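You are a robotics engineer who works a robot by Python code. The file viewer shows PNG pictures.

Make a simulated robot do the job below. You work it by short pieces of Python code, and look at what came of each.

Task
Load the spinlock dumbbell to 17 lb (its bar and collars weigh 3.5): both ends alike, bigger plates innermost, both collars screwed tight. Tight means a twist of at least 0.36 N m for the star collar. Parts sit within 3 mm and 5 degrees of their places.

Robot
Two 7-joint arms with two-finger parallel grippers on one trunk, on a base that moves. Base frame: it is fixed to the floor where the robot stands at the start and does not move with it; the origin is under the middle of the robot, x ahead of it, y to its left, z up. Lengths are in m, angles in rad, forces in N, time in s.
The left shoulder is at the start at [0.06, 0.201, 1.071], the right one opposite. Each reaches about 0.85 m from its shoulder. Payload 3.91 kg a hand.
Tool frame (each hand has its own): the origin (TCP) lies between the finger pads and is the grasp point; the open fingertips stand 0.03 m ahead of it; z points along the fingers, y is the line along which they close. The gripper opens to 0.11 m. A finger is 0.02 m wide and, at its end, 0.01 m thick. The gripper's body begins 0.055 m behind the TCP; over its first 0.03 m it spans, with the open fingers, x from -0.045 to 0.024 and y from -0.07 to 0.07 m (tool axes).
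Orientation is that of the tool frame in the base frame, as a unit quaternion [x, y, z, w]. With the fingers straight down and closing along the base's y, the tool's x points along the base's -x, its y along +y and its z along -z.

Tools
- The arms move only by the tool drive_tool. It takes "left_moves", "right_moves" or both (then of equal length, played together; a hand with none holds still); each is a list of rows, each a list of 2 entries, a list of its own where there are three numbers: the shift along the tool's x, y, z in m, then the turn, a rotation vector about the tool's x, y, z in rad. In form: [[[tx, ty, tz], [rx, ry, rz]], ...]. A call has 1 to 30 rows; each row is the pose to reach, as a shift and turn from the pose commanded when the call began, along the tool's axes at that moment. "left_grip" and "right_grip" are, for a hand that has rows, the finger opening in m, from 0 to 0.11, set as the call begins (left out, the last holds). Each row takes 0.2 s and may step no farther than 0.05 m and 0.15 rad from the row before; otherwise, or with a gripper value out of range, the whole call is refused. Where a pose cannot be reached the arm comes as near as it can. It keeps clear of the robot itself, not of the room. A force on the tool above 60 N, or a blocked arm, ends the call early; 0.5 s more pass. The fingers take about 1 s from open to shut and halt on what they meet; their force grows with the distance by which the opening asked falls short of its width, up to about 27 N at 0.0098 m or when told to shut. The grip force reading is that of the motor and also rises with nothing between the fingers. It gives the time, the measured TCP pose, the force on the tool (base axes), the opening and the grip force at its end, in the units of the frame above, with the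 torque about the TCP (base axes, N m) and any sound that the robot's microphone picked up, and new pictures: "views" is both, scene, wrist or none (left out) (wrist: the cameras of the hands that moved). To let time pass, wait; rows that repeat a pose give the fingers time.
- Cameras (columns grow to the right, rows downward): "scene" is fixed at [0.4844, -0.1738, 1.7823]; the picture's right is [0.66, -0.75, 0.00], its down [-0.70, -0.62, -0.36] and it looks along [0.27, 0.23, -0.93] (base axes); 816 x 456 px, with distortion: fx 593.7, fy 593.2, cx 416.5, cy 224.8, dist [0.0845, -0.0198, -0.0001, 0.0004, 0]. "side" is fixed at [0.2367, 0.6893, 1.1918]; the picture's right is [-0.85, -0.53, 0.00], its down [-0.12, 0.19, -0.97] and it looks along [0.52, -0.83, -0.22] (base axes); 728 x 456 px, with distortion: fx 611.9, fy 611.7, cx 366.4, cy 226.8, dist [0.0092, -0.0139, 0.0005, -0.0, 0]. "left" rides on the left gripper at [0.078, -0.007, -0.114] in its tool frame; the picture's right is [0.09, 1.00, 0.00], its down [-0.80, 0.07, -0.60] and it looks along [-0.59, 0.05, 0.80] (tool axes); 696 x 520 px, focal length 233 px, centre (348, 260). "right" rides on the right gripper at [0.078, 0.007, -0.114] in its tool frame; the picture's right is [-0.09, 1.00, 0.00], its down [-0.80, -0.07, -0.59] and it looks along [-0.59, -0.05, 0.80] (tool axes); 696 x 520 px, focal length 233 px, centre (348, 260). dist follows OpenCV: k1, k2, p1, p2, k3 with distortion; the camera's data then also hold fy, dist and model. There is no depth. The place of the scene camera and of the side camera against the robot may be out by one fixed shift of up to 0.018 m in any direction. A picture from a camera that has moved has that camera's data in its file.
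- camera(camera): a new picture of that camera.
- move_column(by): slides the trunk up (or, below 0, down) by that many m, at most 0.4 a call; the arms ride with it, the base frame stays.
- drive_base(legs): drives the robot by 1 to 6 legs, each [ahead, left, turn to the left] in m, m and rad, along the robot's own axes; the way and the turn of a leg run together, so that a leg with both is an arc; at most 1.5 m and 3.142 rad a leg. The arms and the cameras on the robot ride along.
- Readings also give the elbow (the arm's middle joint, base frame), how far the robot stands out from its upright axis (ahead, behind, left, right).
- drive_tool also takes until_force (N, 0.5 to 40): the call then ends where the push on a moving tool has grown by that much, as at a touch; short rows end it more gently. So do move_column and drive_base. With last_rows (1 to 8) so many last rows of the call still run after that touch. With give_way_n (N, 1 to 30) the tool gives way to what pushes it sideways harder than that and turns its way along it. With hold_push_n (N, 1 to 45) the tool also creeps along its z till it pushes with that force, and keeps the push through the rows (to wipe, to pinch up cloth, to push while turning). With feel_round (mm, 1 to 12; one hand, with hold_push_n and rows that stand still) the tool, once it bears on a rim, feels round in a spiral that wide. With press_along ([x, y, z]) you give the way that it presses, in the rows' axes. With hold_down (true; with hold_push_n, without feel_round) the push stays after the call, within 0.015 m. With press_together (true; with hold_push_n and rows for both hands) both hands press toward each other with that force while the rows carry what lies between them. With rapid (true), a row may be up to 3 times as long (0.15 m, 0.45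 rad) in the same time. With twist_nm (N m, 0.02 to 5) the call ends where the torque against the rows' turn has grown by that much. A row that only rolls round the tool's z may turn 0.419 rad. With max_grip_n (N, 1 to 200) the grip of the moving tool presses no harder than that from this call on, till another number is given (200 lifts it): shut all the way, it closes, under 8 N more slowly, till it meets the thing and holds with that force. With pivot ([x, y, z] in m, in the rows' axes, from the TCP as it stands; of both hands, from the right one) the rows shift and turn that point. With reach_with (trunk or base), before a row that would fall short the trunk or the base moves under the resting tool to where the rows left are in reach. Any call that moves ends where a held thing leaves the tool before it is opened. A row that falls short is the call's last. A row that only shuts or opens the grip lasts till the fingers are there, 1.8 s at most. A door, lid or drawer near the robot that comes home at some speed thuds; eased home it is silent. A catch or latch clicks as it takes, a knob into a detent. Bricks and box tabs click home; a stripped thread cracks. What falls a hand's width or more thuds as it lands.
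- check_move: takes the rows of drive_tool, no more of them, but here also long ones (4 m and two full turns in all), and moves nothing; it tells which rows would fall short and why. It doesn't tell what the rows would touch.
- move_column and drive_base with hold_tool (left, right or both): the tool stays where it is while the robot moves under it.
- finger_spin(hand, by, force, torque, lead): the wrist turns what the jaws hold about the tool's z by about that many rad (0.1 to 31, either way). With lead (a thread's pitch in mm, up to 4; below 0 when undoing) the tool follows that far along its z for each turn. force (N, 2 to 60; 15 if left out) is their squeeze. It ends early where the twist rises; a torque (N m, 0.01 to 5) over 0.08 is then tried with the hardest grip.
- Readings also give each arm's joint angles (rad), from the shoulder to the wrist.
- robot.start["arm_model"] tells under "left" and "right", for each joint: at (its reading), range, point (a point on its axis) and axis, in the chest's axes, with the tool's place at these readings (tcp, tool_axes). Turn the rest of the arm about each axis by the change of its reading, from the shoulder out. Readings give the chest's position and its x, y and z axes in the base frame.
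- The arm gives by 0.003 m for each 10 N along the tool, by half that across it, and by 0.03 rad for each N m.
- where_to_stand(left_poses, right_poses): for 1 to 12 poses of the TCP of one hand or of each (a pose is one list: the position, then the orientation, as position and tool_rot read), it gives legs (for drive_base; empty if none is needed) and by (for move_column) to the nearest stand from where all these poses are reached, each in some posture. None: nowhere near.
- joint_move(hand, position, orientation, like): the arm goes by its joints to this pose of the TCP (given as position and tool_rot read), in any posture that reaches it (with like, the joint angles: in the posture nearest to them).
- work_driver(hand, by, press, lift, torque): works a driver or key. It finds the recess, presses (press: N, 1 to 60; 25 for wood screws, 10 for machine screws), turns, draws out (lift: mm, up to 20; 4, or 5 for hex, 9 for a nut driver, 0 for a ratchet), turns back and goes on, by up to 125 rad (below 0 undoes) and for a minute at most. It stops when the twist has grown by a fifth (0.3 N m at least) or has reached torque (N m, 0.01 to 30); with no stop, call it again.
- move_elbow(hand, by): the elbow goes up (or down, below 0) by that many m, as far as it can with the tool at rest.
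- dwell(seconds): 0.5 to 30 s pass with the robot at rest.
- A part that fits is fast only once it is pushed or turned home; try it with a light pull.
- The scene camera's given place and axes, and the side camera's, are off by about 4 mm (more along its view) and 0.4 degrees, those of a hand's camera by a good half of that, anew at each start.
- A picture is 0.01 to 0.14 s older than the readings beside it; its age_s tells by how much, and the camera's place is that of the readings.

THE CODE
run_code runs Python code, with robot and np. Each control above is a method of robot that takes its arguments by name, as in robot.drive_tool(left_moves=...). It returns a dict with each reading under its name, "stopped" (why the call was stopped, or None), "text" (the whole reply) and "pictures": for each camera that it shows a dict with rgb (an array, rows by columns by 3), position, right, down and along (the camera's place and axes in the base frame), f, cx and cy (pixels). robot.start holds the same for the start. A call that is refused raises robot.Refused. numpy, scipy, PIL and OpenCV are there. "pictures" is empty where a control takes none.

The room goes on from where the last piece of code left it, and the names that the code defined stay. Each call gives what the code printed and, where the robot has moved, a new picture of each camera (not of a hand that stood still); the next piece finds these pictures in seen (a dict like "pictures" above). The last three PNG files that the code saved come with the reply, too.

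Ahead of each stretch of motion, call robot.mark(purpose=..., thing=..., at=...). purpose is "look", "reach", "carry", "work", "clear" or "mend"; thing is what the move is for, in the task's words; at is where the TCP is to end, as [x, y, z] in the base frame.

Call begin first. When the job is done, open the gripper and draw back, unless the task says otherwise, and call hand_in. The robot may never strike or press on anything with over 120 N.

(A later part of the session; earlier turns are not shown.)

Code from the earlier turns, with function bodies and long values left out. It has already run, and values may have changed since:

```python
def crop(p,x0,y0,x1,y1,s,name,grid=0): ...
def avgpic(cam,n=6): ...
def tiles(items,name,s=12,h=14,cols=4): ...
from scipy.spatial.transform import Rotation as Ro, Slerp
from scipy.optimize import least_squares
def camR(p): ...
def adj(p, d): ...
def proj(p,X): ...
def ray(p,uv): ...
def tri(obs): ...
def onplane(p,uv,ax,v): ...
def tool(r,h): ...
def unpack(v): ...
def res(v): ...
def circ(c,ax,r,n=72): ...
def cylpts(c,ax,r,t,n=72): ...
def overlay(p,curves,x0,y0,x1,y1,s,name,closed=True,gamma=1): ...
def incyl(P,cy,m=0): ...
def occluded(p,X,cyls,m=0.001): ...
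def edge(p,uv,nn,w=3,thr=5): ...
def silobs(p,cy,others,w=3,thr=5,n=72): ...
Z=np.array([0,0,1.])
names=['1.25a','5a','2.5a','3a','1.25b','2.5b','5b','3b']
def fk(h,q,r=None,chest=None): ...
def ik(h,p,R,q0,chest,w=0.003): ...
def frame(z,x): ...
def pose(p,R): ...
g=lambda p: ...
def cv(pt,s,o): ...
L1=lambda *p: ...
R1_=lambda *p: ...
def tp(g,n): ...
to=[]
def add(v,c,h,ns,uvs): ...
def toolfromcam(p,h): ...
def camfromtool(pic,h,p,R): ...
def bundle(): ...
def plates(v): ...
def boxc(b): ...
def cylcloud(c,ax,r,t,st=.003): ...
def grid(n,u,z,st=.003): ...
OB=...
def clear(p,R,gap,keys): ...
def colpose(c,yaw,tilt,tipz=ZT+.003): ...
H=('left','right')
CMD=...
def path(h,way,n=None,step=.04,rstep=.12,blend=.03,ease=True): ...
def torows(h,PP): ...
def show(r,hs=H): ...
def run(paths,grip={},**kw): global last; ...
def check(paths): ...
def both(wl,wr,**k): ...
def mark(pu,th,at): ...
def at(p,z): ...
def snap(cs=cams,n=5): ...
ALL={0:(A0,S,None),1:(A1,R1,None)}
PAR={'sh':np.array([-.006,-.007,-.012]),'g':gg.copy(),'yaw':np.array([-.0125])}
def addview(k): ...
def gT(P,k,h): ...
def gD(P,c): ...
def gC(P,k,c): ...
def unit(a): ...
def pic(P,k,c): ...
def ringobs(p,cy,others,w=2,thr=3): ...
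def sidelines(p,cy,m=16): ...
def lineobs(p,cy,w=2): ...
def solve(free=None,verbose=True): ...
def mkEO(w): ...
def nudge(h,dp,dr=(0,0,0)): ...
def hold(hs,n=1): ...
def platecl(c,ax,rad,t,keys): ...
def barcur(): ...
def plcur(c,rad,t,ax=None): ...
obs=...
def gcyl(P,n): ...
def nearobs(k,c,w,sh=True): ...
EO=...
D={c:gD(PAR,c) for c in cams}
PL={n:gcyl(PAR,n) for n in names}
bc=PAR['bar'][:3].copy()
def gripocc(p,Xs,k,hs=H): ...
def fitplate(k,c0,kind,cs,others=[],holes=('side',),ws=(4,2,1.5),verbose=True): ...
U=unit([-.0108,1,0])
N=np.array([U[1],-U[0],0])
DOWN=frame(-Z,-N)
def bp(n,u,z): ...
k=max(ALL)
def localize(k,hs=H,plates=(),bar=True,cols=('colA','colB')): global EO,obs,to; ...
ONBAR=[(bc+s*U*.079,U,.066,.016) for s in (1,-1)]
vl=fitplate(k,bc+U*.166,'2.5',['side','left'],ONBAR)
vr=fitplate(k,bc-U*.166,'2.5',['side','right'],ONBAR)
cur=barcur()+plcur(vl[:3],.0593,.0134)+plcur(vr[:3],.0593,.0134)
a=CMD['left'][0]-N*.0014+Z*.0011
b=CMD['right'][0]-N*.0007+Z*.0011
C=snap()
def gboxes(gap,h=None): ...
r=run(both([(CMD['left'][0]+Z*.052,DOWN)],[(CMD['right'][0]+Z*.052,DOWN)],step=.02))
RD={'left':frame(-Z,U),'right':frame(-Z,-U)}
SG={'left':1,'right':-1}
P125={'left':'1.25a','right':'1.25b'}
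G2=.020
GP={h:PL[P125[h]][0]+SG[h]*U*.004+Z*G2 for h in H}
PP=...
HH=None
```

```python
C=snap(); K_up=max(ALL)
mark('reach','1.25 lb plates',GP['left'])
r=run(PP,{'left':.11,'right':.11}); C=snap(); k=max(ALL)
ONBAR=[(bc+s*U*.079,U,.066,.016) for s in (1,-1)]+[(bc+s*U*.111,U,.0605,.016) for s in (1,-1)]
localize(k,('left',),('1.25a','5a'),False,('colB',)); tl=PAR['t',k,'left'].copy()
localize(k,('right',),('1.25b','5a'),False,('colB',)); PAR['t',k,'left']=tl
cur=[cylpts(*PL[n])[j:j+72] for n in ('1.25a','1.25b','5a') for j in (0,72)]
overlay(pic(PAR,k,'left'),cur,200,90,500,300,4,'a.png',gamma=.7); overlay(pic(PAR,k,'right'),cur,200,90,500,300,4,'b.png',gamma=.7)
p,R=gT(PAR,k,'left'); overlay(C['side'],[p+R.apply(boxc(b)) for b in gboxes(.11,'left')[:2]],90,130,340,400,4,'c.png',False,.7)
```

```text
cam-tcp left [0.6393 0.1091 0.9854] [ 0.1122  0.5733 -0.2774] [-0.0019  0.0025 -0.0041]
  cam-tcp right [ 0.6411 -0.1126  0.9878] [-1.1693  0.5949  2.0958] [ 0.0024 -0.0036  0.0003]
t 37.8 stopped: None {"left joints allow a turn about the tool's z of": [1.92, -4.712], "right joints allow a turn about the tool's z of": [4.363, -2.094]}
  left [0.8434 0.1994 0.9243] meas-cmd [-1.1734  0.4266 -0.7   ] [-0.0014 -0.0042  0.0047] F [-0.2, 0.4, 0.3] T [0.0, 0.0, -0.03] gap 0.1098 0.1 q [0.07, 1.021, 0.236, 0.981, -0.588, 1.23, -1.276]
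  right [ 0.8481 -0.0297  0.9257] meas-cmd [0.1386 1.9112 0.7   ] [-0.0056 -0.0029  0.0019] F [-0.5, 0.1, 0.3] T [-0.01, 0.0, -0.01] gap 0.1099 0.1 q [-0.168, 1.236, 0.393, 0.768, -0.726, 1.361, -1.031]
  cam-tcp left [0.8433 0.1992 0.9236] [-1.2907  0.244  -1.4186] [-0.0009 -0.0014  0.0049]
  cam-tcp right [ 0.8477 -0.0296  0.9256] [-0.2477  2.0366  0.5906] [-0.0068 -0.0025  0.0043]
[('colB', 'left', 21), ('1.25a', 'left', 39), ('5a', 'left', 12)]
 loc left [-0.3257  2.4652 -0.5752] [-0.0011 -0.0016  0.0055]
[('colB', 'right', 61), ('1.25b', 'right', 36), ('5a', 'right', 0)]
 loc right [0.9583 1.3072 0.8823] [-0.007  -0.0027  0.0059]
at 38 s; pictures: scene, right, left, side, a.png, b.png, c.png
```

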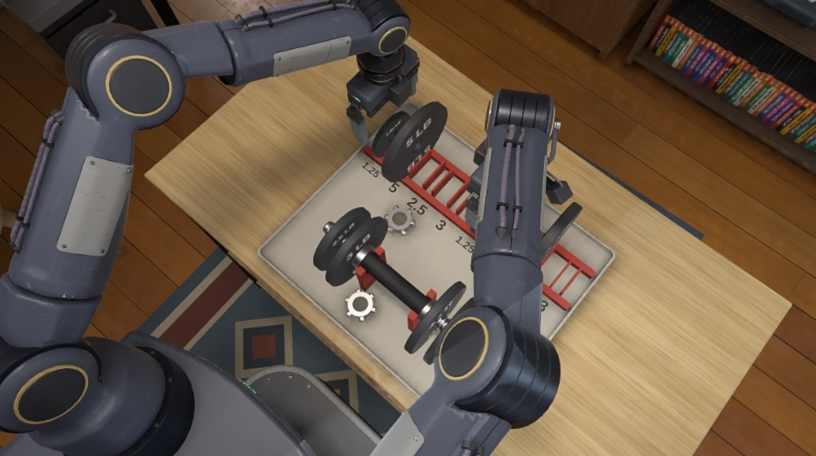

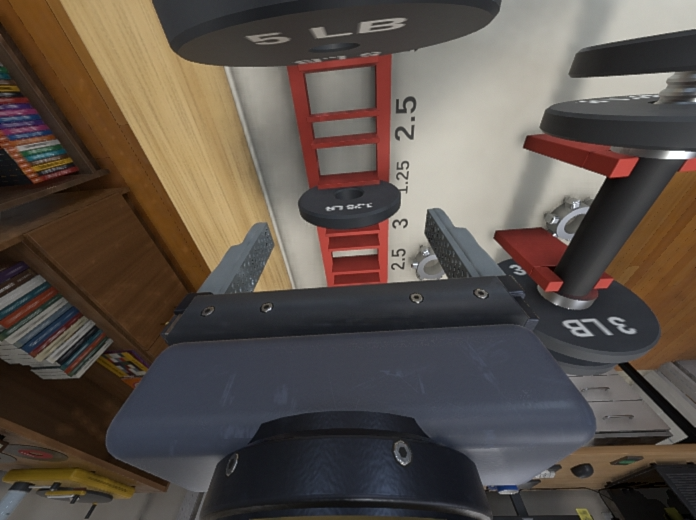

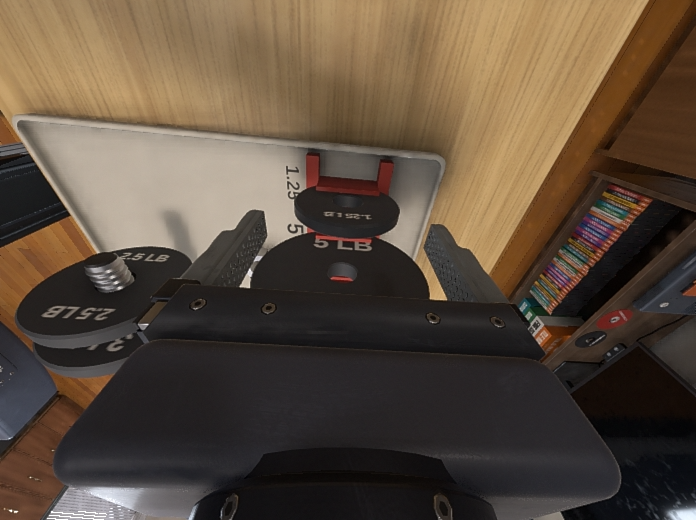

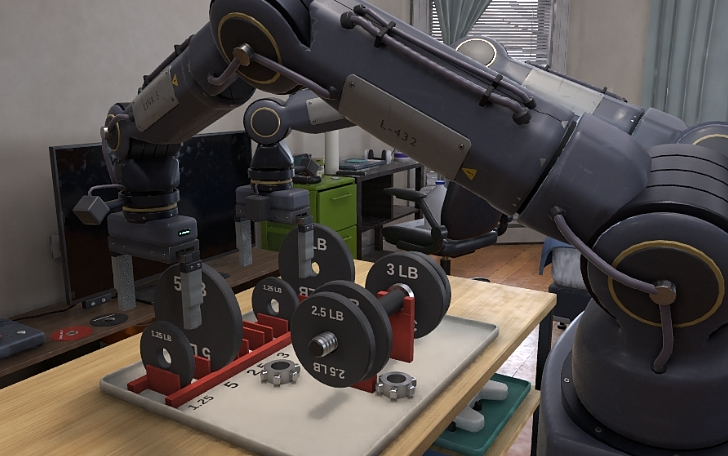

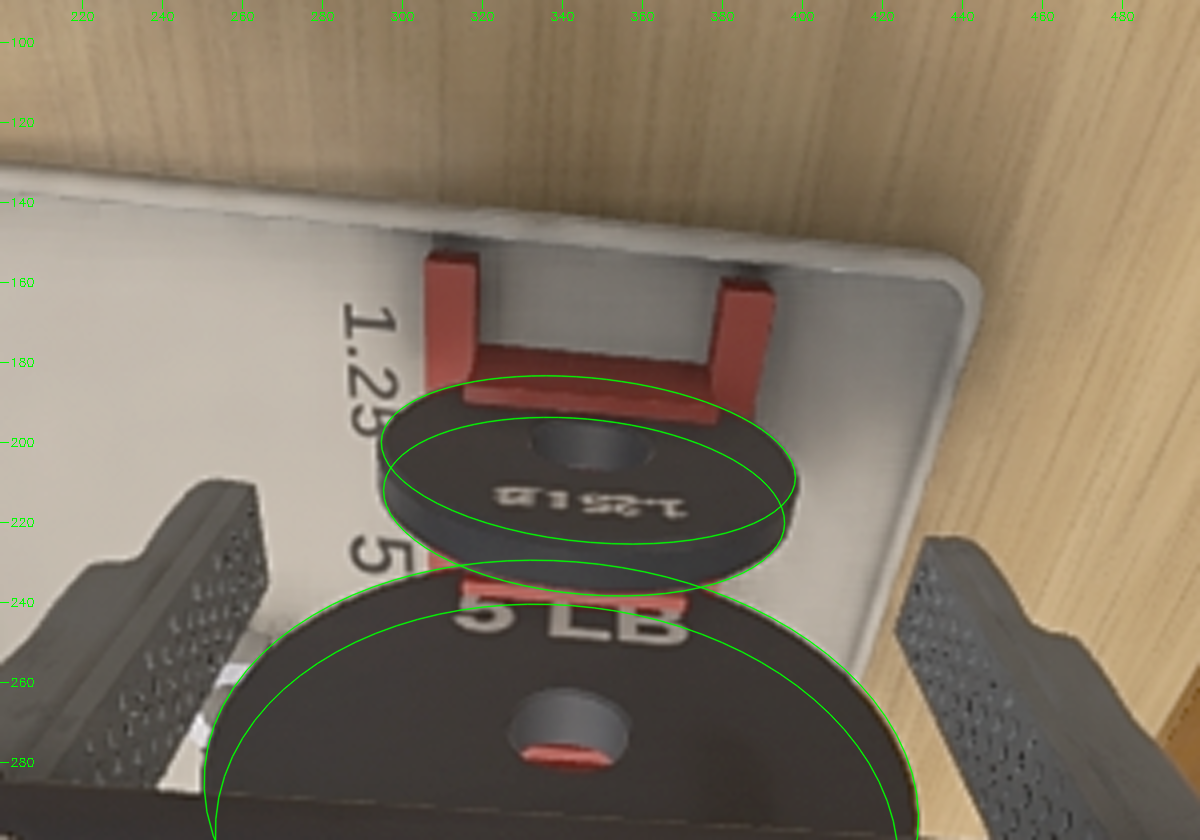

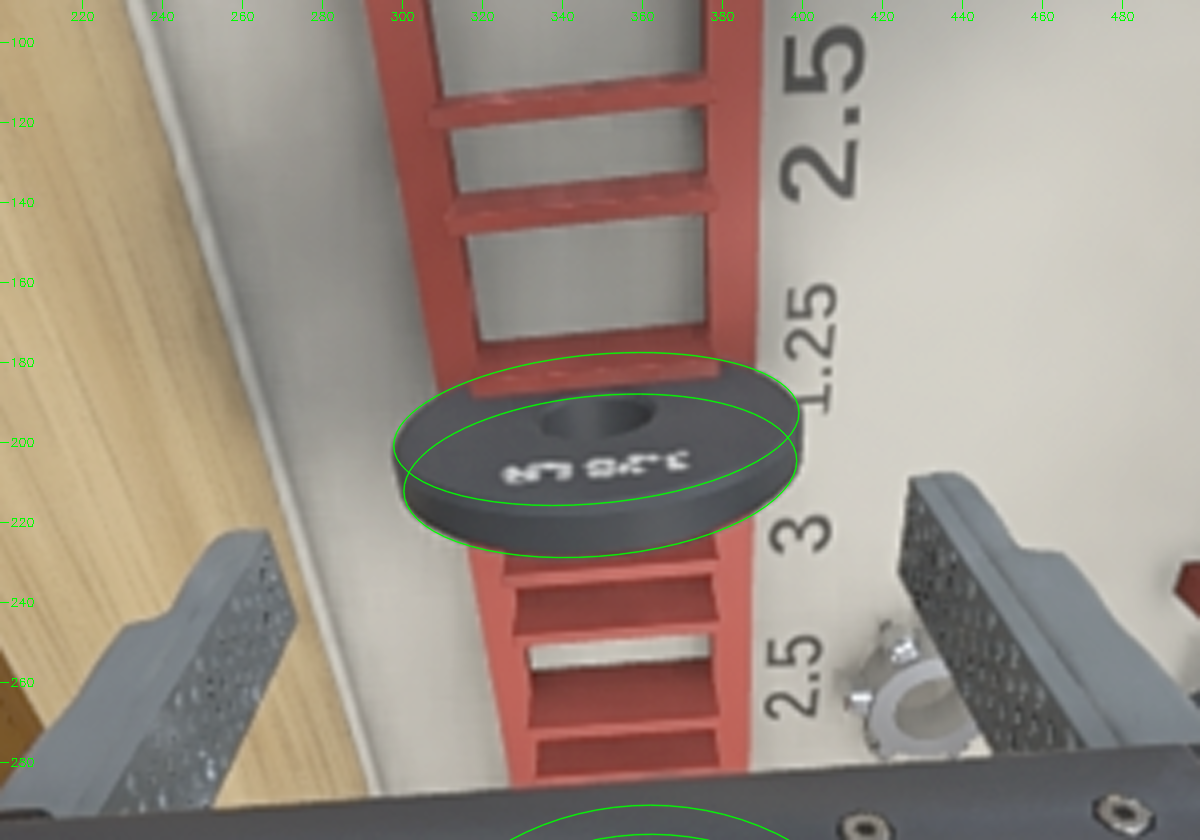

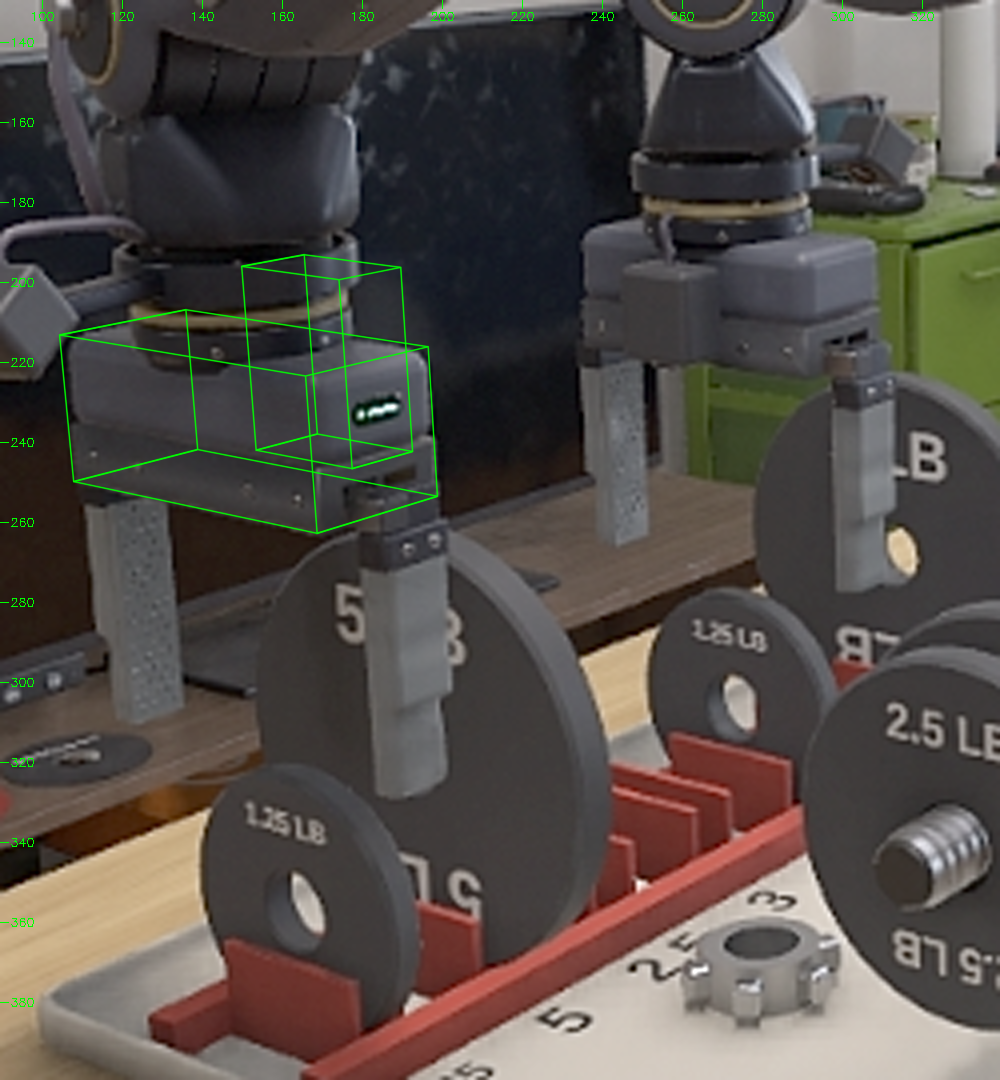

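```python
nudge('left',(-.7,1,-.8),(-.001,-.002,.005)); nudge('right',(.5,1.6,.7),(-.005,-.0025,.004))
r=run(both([(GP['left'],RD['left'])],[(GP['right'],RD['right'])],step=.016))
if not r['stopped'] and max(np.linalg.norm(r[h+'_wrist_force']) for h in H)<3:
    r=run(hold(H),{'left':0.07,'right':0.07})
C=snap()
crop(C['left'],200,120,500,300,4,'a.png',20); crop(C['right'],200,120,500,300,4,'b.png',20); crop(g(C['side']),90,180,340,410,4,'c.png',20)
```

```text
t 39.7 stopped: None {"left joints allow a turn about the tool's z of": [1.92, -4.712], "right joints allow a turn about the tool's z of": [4.363, -2.094]}
  left [0.8446 0.1977 0.8573] meas-cmd [0.005  0.7264 0.9507] [-0.0014 -0.0014 -0.0023] F [0.7, -0.8, -0.2] T [0.01, -0.03, 0.02] gap 0.1098 0.2 q [0.096, 1.127, 0.211, 0.991, -0.611, 1.11, -1.271]
  right [ 0.8472 -0.031   0.8565] meas-cmd [-0.7614  0.6112  0.1507] [ 0.0057 -0.0028  0.0062] F [0.8, -0.7, -0.5] T [0.02, 0.01, 0.02] gap 0.1099 0.0 q [-0.112, 1.328, 0.401, 0.806, -0.78, 1.236, -1.011]
t 40.8 stopped: None {'left_mean force': [-0.6, 0.11, 0.38], 'right_mean force': [-0.54, 0.12, 0.08], "left joints allow a turn about the tool's z of": [1.92, -4.712], "right joints allow a turn about the tool's z of": [4.363, -2.094]}
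  left [0.8445 0.1975 0.8576] meas-cmd [-0.095   0.5264  1.2507] [ 0.      0.     -0.0023] F [-1.6, -0.2, 0.0] T [0.01, 0.14, -0.01] gap 0.094 26.9 q [0.096, 1.129, 0.211, 0.986, -0.609, 1.114, -1.271]
  right [ 0.8469 -0.0311  0.8565] meas-cmd [-1.0614  0.5112  0.1507] [ 0.0057  0.     -0.0023] F [-0.3, -0.7, -1.1] T [-0.02, 0.03, 0.0] gap 0.0936 27.0 q [-0.113, 1.33, 0.401, 0.801, -0.777, 1.241, -1.009]
  cam-tcp left [0.8439 0.1959 0.8556] [-0.6799 -1.0963 -0.7763] [-0.005   0.0029 -0.0038]
  cam-tcp right [ 0.8466 -0.032   0.8565] [-1.3732 -0.3637  0.154 ] [0.004  0.0011 0.0005]
at 41 s; pictures: scene, right, left, side, a.png, b.png, c.png
```

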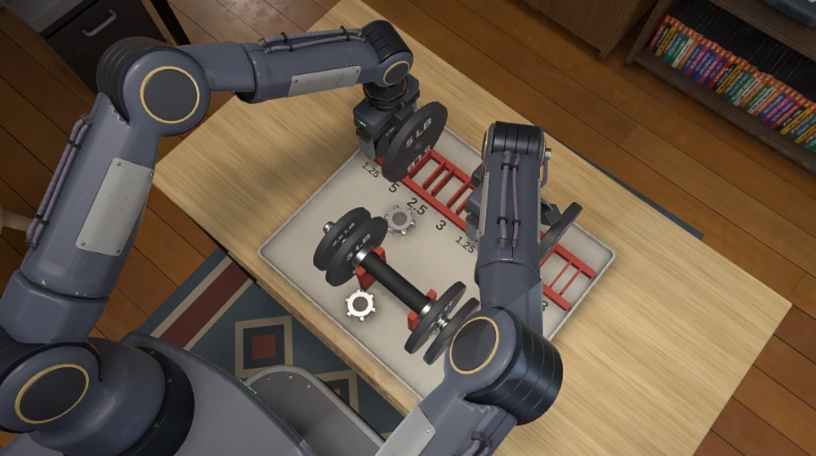

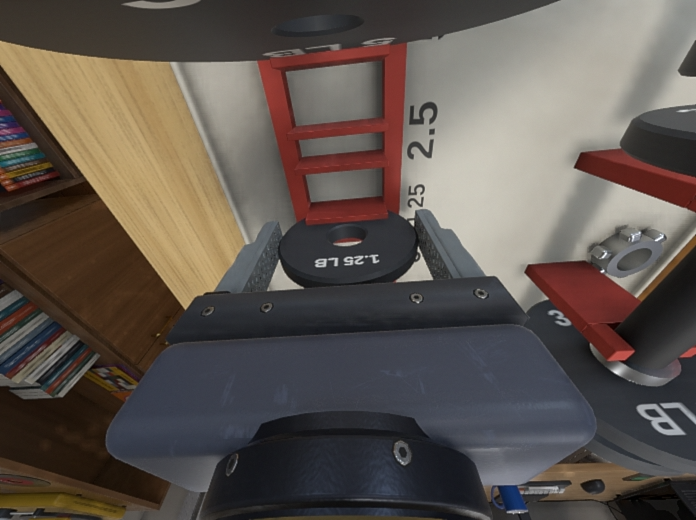

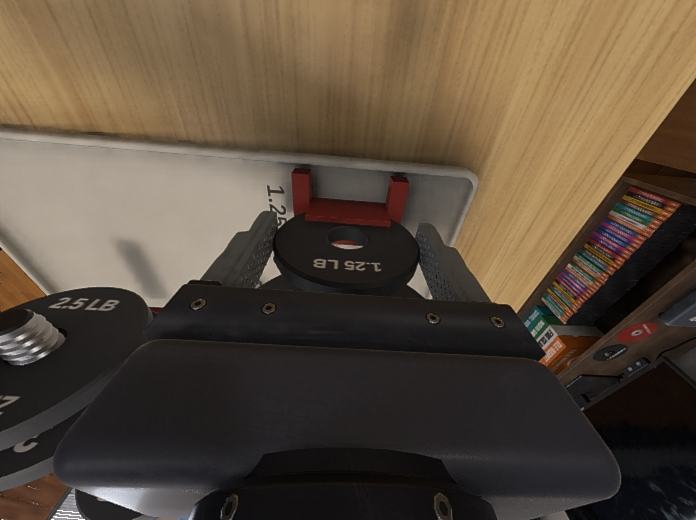

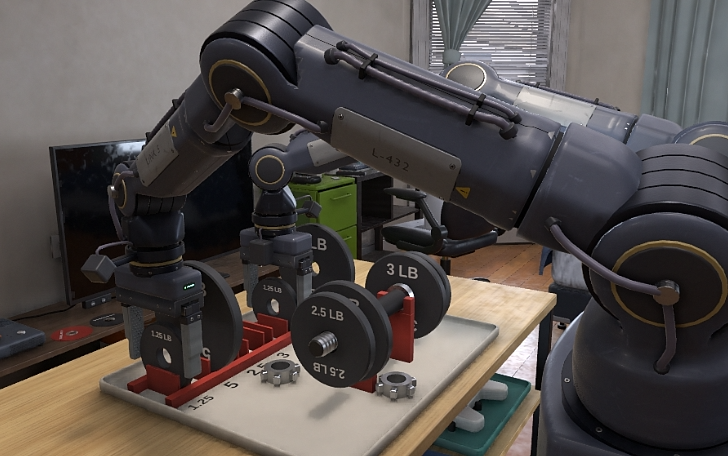

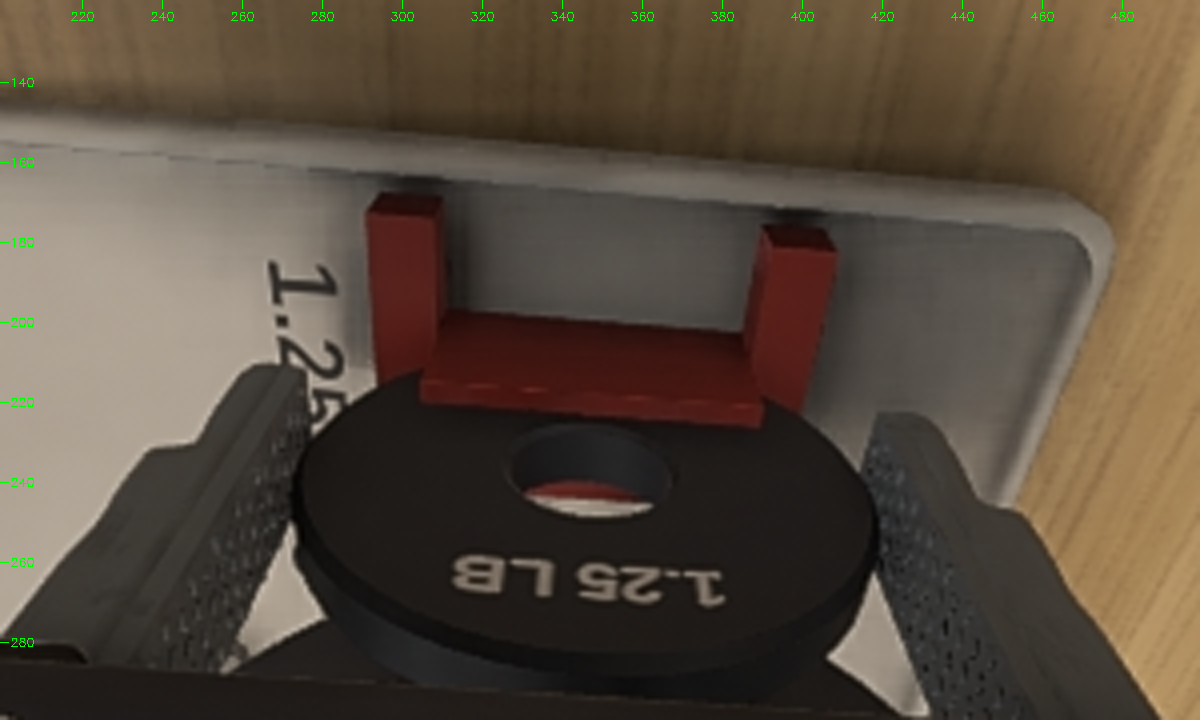

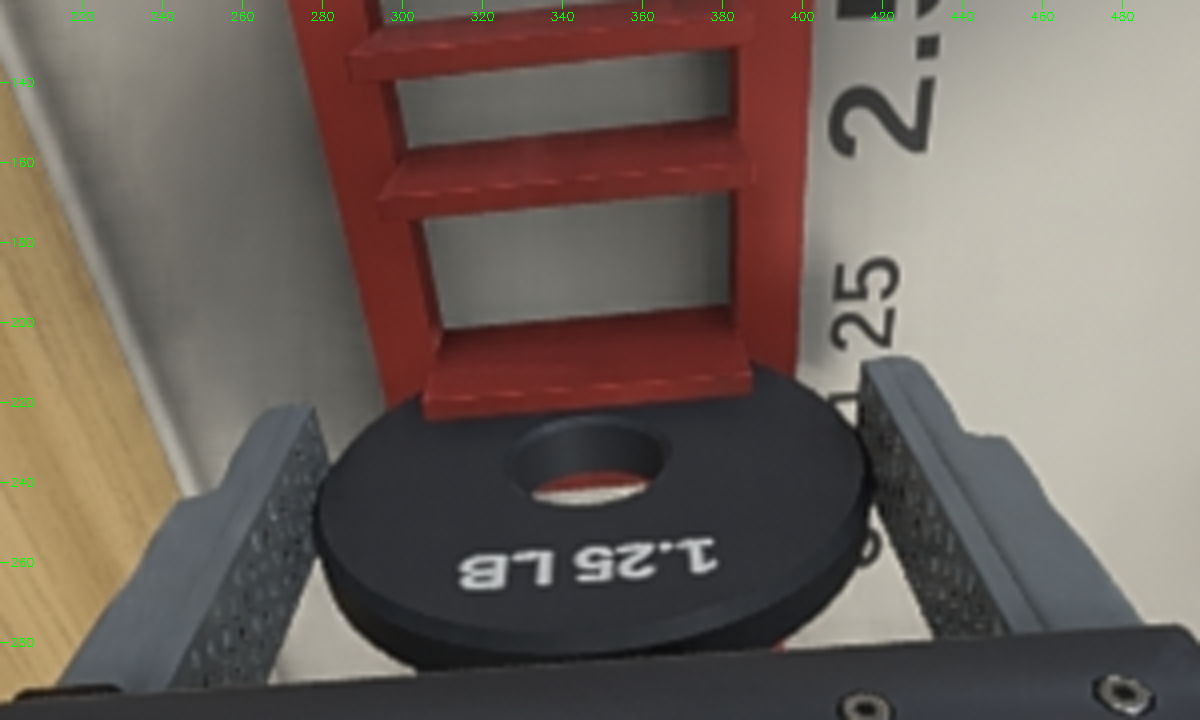

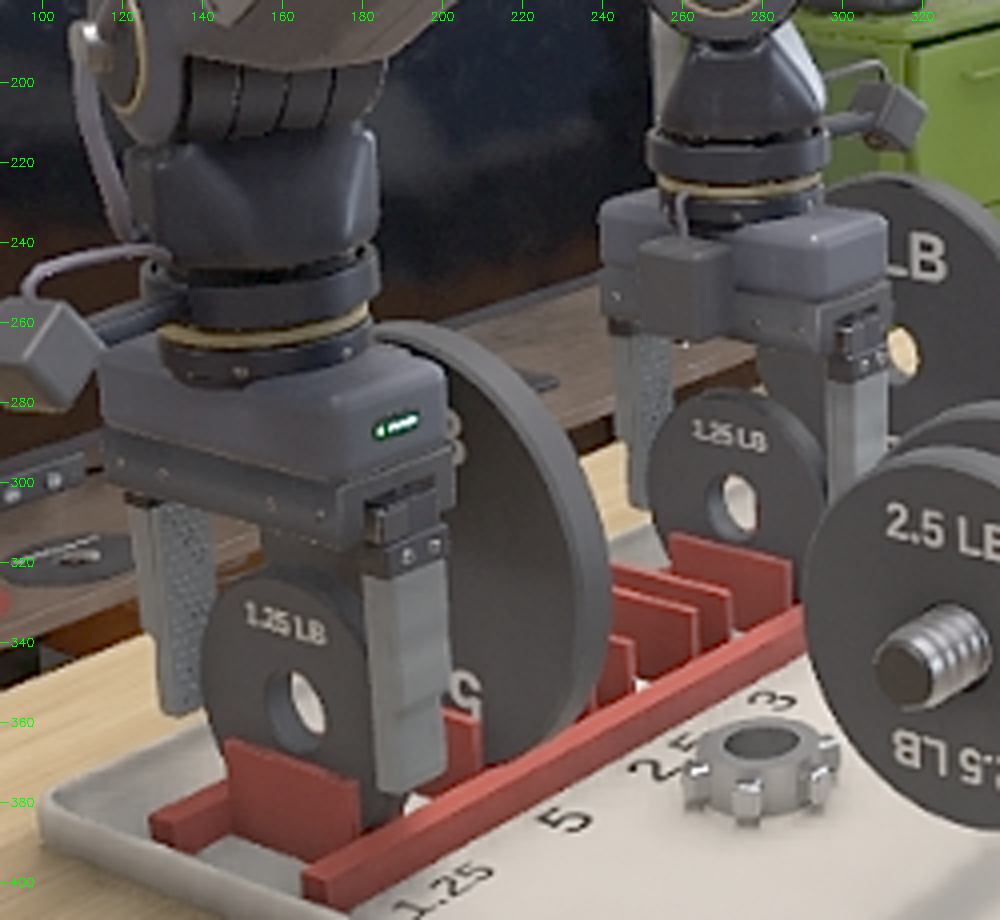

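```python
PRE={h:bc+SG[h]*U*.168+Z*G2 for h in H}
W={'left':[(GP['left']+Z*.05,RD['left']),(bp(.15,.207,.91),RD['left']),(bp(.07,.205,.905),RD['left']),(PRE['left'],RD['left'])],
   'right':[(GP['right']+Z*.08,RD['right']),(bp(.14,-.04,1.025),RD['right']),(bp(.04,-.178,1.02),RD['right']),(PRE['right'],RD['right'])]}
PP=both(W['left'],W['right'],step=.025,blend=.025); ks=['bar','stand','5a','5b','3L','3R','tL','tR']; mn=1
for h in H:
    HH=h; a=[platecl(p-Z*G2-SG[h]*U*.004,U,.047,.012,ks)[0] for p,R in PP[h]]; b=[clear(p,R,.094,ks)[0] for p,R in PP[h]]; print(h,a,b); mn=min(mn,*a,*b)
HH=None; tx=robot.check_move(**{h+'_moves':torows(h,PP[h]) for h in H})['text']; print(tx,mn)
if mn>.005 and tx.startswith('every'):
    mark('carry','1.25 lb plates',PRE['left'])
    r=run(PP); C=snap(); k=max(ALL); addview(k)
    cur=barcur()[::3]+plcur(bc+U*.164,.047,.011)+plcur(bc-U*.164,.047,.011)
    overlay(C['side'],cur,240,220,490,420,6,'a.png',gamma=.7); overlay(C['left'],cur,240,170,460,310,6,'b.png',gamma=.7); overlay(C['right'],cur,240,170,460,310,6,'c.png',gamma=.7)
```

```text
left [0.041, 0.041, 0.041, 0.042, 0.043, 0.045, 0.047, 0.049, 0.05, 0.051, 0.05, 0.05, 0.05, 0.049, 0.048, 0.043, 0.038, 0.031, 0.025, 0.019, 0.015, 0.012] [0.0066, 0.0066, 0.0066, 0.0085, 0.0148, 0.0194, 0.0221, 0.0253, 0.0292, 0.0337, 0.0388, 0.0423, 0.045, 0.0484, 0.0466, 0.043, 0.0376, 0.0315, 0.027, 0.0243, 0.0216, 0.0205]
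right [0.097, 0.096, 0.096, 0.096, 0.094, 0.09, 0.085, 0.083, 0.077, 0.065, 0.054, 0.045, 0.041, 0.037, 0.043, 0.048, 0.044, 0.023, 0.015, 0.014, 0.012, 0.011] [0.0209, 0.0391, 0.0634, 0.0823, 0.085, 0.079, 0.0767, 0.0781, 0.0761, 0.0688, 0.061, 0.0566, 0.0575, 0.057, 0.0636, 0.064, 0.054, 0.0457, 0.0393, 0.0316, 0.0286, 0.0205]
every row is in reach 0.0066
t 45.8 stopped: None {"left joints allow a turn about the tool's z of": [2.443, -5.411], "right joints allow a turn about the tool's z of": [5.411, -2.443]}
  left [0.6392 0.1666 0.8966] meas-cmd [-0.7425  1.2592  0.0299] [ 0.      0.     -0.0023] F [-0.5, 0.1, -6.3] T [0.07, 0.03, -0.05] gap 0.094 27.2 q [0.037, 0.632, 0.192, 1.934, -0.698, 0.759, -0.885]
  right [ 0.6438 -0.1722  0.8964] meas-cmd [ 0.2289 -1.5604 -0.1701] [ 0.0028  0.     -0.0023] F [0.2, -0.7, -6.3] T [0.0, 0.0, -0.01] gap 0.0936 27.3 q [0.188, 0.656, 0.365, 1.923, -0.817, 0.822, -0.831]
  cam-tcp left [0.6372 0.1643 0.8963] [-2.7382 -0.9953 -0.2827] [-0.0026  0.0017 -0.0057]
  cam-tcp right [ 0.6421 -0.1709  0.8974] [-1.4497 -0.2527  0.8647] [ 0.003   0.0001 -0.001 ]
at 46 s; pictures: scene, right, left, side, a.png, b.png, c.png
```

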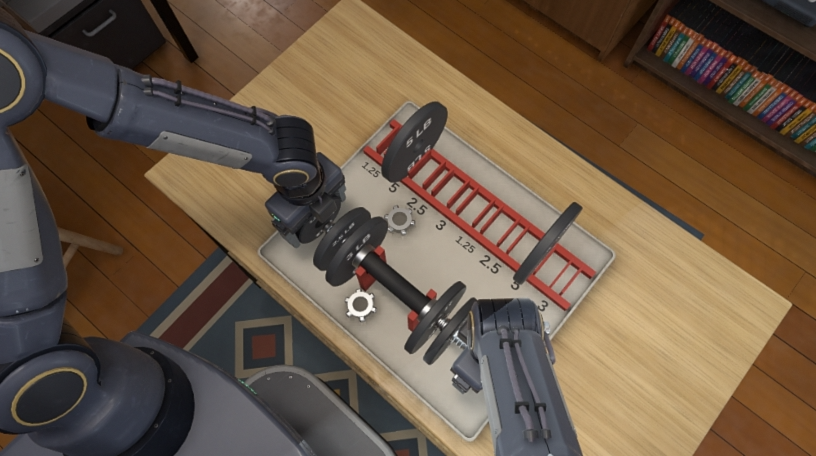

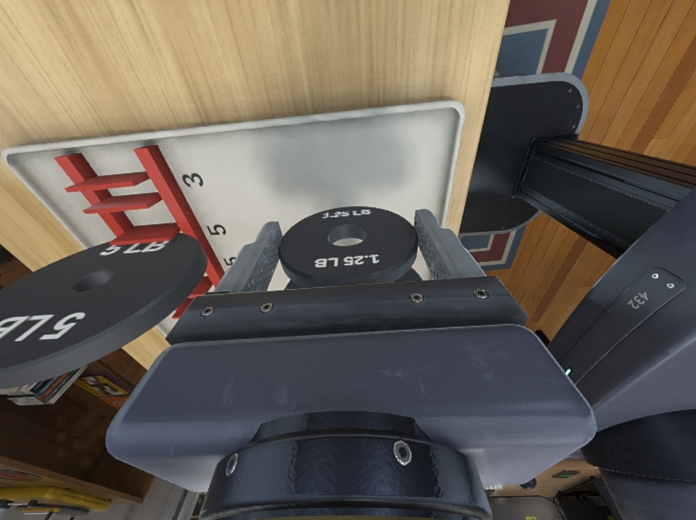

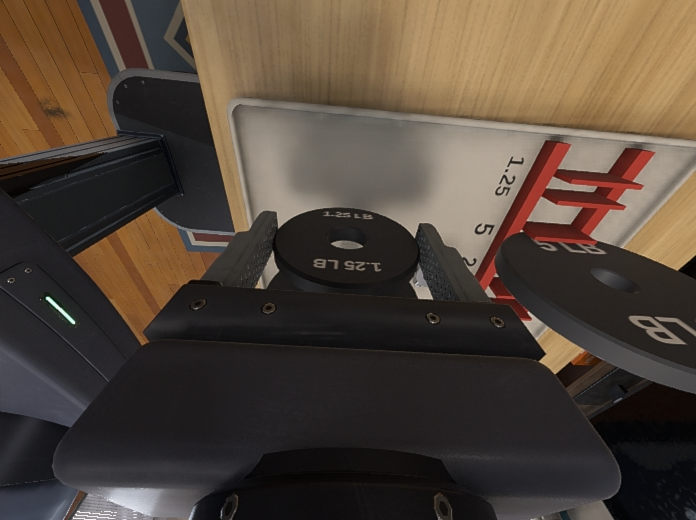

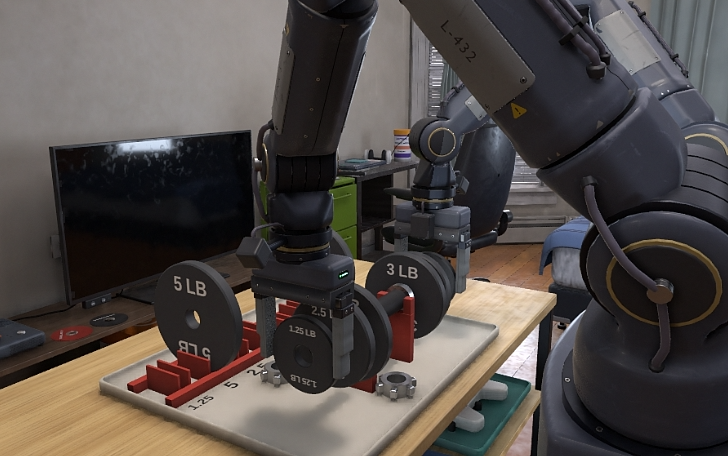

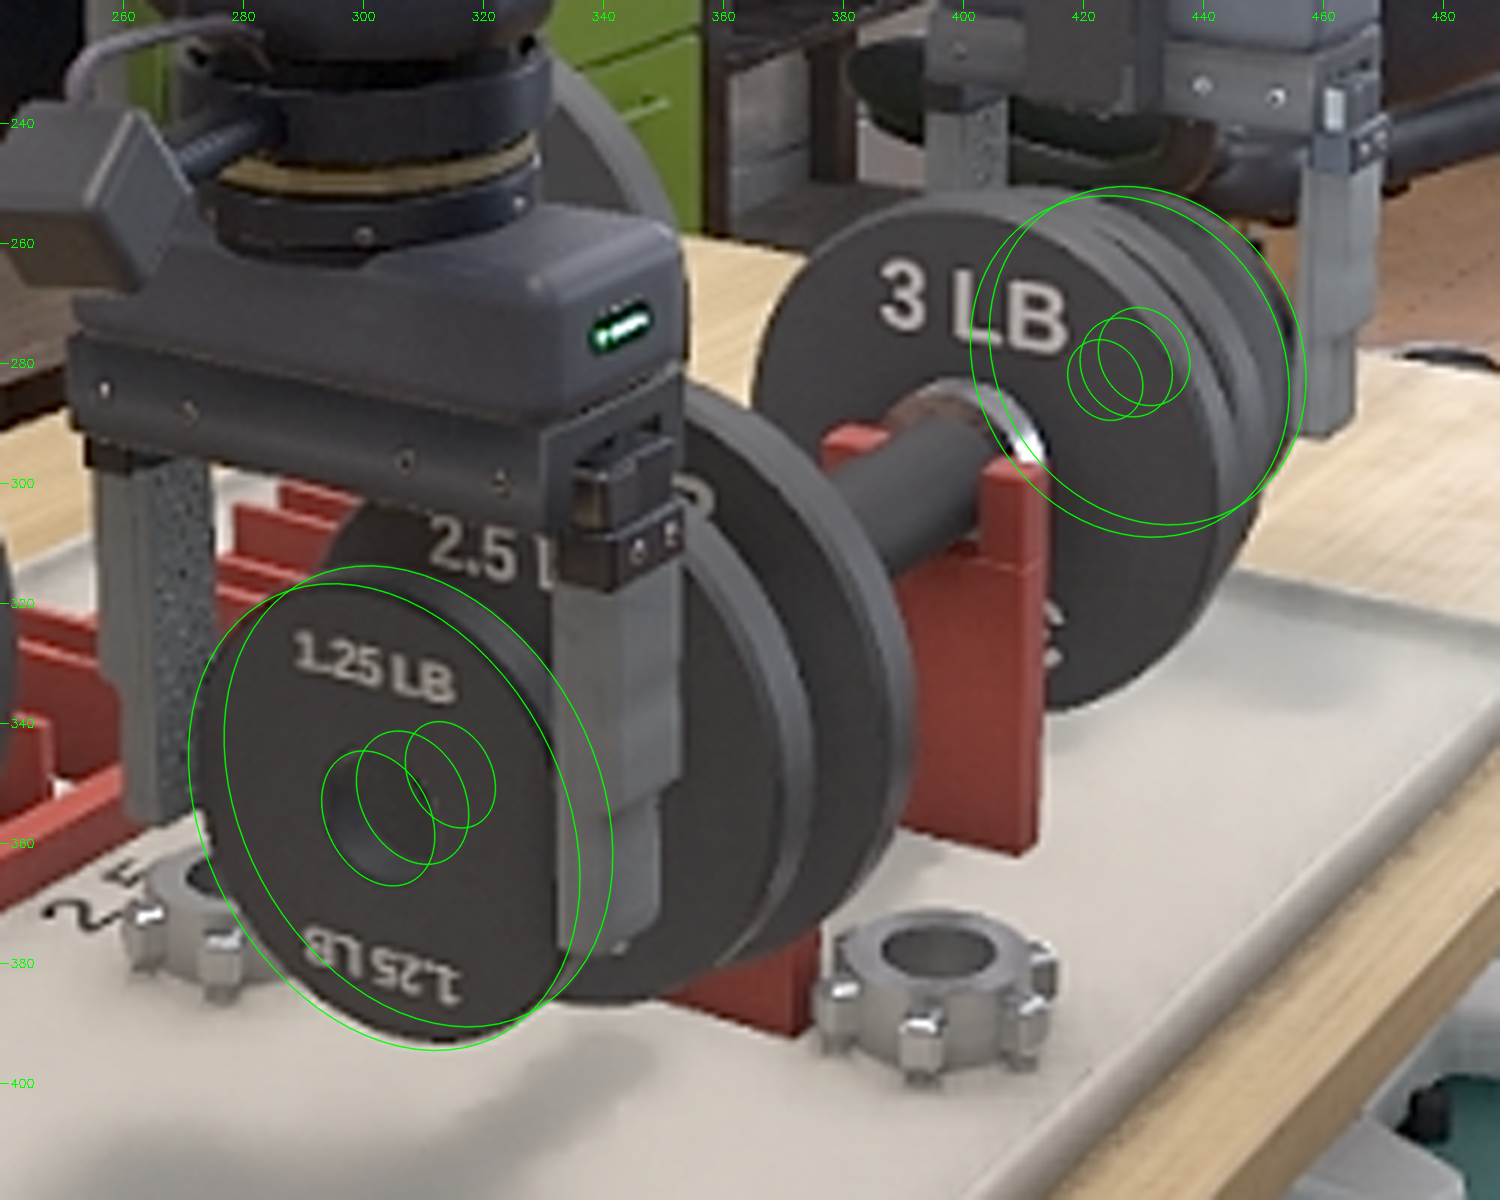

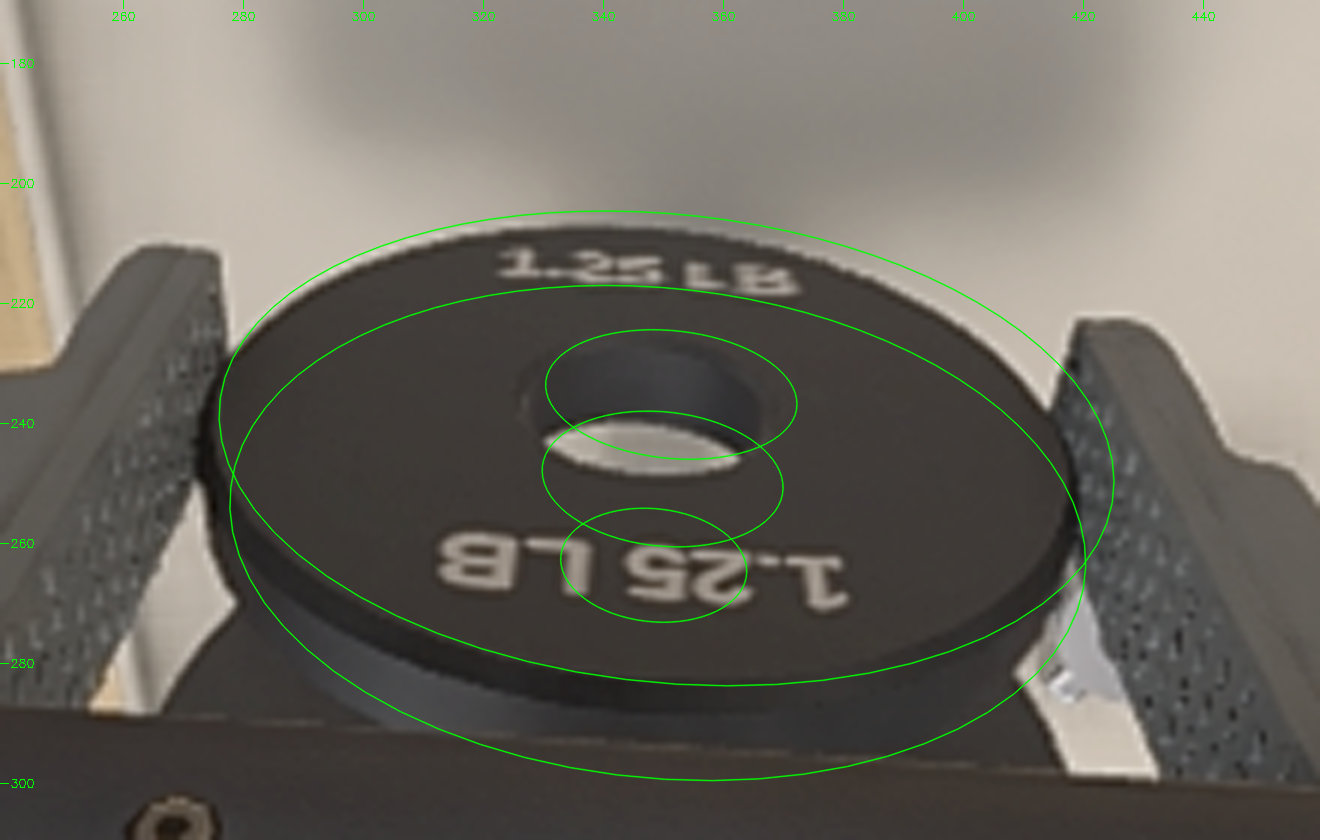

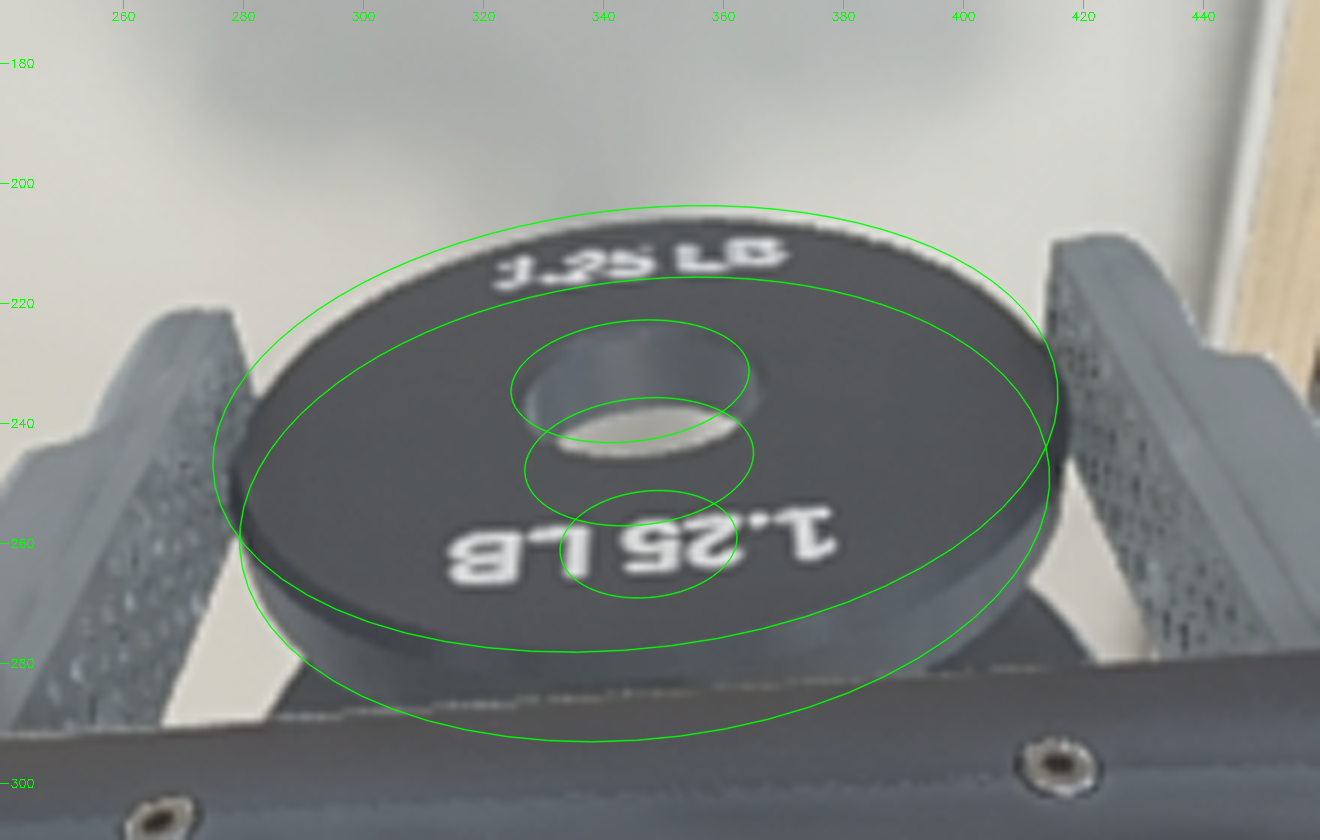

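```python
def loc2(k,h,tpts,plates=(),cols=(),wpts=()):
    p0,R0=toolfromcam(ALL[k][0][h],h); pm,Rm=tool(ALL[k][1],h); v=np.zeros(6)
    T=lambda v:(p0+v[:3],Ro.from_rotvec(v[3:])*R0)
    def cam(v): return adj(camfromtool(ALL[k][0][h],h,*T(v)),D[h])
    O=[]
    for w in (0,3,1.5):
        if w:
            p=cam(v); O=[]
            for cy in plates:
                i,e,nn=silobs(p,cy,[],w,12,144); Xs=cylpts(*cy,144)[i]; m=(Xs[:,2]>.825)&(e[:,0]>3)&(e[:,0]<692)&(e[:,1]>3)
                if len(i): m&=~gripocc(p,Xs,k); O.append((Xs[m],e[m],nn[m]))
            for n in cols:
                i,e,nn=ringobs(p,gcyl(PAR,n),ONBAR,w,5); O.append((cylpts(*gcyl(PAR,n))[i],e,nn))
        def rs(v):
            p,R=T(v); c=cam(v)
            return np.concatenate([v[:3]/.0008,v[3:]/.0013,(p-pm)/.0007,(R*Rm.inv()).as_rotvec()/.0013]+[(proj(gC(PAR,0,cc),p+R.apply(x))[0]-uv)/.6 for cc,x,uv in tpts]+[np.sum((proj(c,Xs)-e)*nn,1)/1.5 for Xs,e,nn in O if len(Xs)]+[(proj(c,x)[0]-uv)/.4 for x,uv in wpts])
        s=least_squares(rs,v,x_scale=.001,loss='soft_l1'); v=s.x
        print(h,w,(T(v)[0]-ALL[k][2][h][0])*1000,(T(v)[1]*ALL[k][2][h][1].inv()).as_rotvec(),[len(o[0]) for o in O])
    return T(v),cam(v)
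gg=PAR['g']; sv=lambda *p:cv(p,6,(240,220))
Tl,cl=loc2(k,'left',[('side',tp(gg,n),sv(*u)) for n,u in dict(s1=(105,388),s2=(190,411),s3=(404,461),s4=(501,482),fd=(638,551),fc=(673,535)).items()],[PL['5a']])
Tr,cr=loc2(k,'right',[('side',tp(gg,'s2')*[-1,1,1],sv(1202,85)),('side',tp(gg,'s1')*[-1,1,1],sv(1277,97)),('side',tp(gg,'fa'),sv(1364,147)),('side',tp(gg,'fb'),sv(1380,138))],[PL['5b']])
for h,c,T in (('left',cl,Tl),('right',cr,Tr)):
    v=np.r_[T[0]+T[1].apply([-.004,0,G2]),0]; v0=v.copy(); cy=lambda v,rr,t:(v[:3],unit(U+Z*v[3]),rr,t)
    for w in (4,2):
        i,e,nn=silobs(c,cy(v,.0468,.0098),[],w,15,144); m=e[:,1]<283; i,e,nn=i[m],e[m],nn[m]
        hc=cv((642,449) if h=='left' else (650,432),6,(240,170))
        s=least_squares(lambda v:np.r_[np.sum((proj(c,cylpts(*cy(v,.0468,.0098),144)[i])-e)*nn,1)/.8,(proj(c,v[:3])[0]-hc)/.3,(v-v0)/[.001,.001,.001,.02]],v,x_scale=.001,loss='soft_l1'); v=s.x
    d=v[:3]-bc; print(h,'in tool',T[1].inv().apply(v[:3]-T[0]),'n,u,z',np.array([d@N,d@U,d[2]])*1000,v[3])
```

```text
left 0 [-0.6207  0.3456  0.4232] [-0.0013  0.001  -0.0044] []
left 3 [-0.7995  0.6583  0.1545] [-0.0014  0.0019 -0.0037] [50]
left 1.5 [-0.8111  0.6872  0.1794] [-0.0014  0.0019 -0.0036] [50]
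right 0 [ 0.0617 -0.7894  0.0299] [ 0.0029  0.0001 -0.0016] []
right 3 [ 0.1487 -1.6442 -0.4169] [ 0.0028  0.0004 -0.0022] [49]
right 1.5 [-0.0851 -1.6729 -0.4678] [ 0.0028  0.0005 -0.0024] [47]
left in tool [-0.0054  0.0003  0.0196] n,u,z [ -0.5808 163.2928   0.5741] 0.018243988258524555
right in tool [-0.0057 -0.0002  0.02  ] n,u,z [   0.0956 -163.9024   -0.4563] -0.012765692766684928
at 46 s; pictures: none, as the robot has not moved
```

```python
a=CMD['left'][0]+N*.0007-Z*.0005; b=CMD['right'][0]+Z*.0003
PP=both([(a-U*.005,RD['left']),(a-U*(.1633-.1055),RD['left'])],[(b+U*.005,RD['right']),(b+U*(.1637-.1055),RD['right'])],step=.0035,blend=.002)
mark('carry','1.25 lb plates',PP['left'][-1][0])
r=run(PP,until_force=16); C=snap()
for h in H: print(h,(tool(r,h)[0]-bc)@U)
crop(g(C['side']),260,220,490,420,6,'a.png',20); crop(g(C['scene']),280,170,520,400,5,'b.png',20)
```

```text
t 50.0 stopped: None {"left joints allow a turn about the tool's z of": [2.618, -5.236], "right joints allow a turn about the tool's z of": [5.236, -2.618]}
  left [0.6413 0.1112 0.897 ] meas-cmd [0.0333 3.6483 0.9299] [ 0.0014  0.0043 -0.0023] F [-0.6, 6.1, -5.4] T [-0.03, -0.03, -0.03] gap 0.094 27.3 q [-0.098, 0.705, 0.201, 1.888, -0.695, 0.785, -0.749]
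  right [ 0.6422 -0.115   0.897 ] meas-cmd [-0.7426 -2.557   0.1299] [ 0.0028 -0.0028 -0.0051] F [3.0, -5.8, -4.4] T [-0.01, -0.04, 0.05] gap 0.0936 26.7 q [0.042, 0.719, 0.365, 1.895, -0.82, 0.84, -0.682]
  cam-tcp left [0.6397 0.1087 0.8964] [-1.518   1.126   0.2994] [ 0.0011  0.0066 -0.003 ]
  cam-tcp right [ 0.6403 -0.1145  0.898 ] [-2.6684 -2.0611  1.1134] [ 0.0022 -0.0023 -0.0032]
left 0.11384771449256278
right -0.11234881411053899
at 50 s; pictures: scene, right, left, side, a.png, b.png
```

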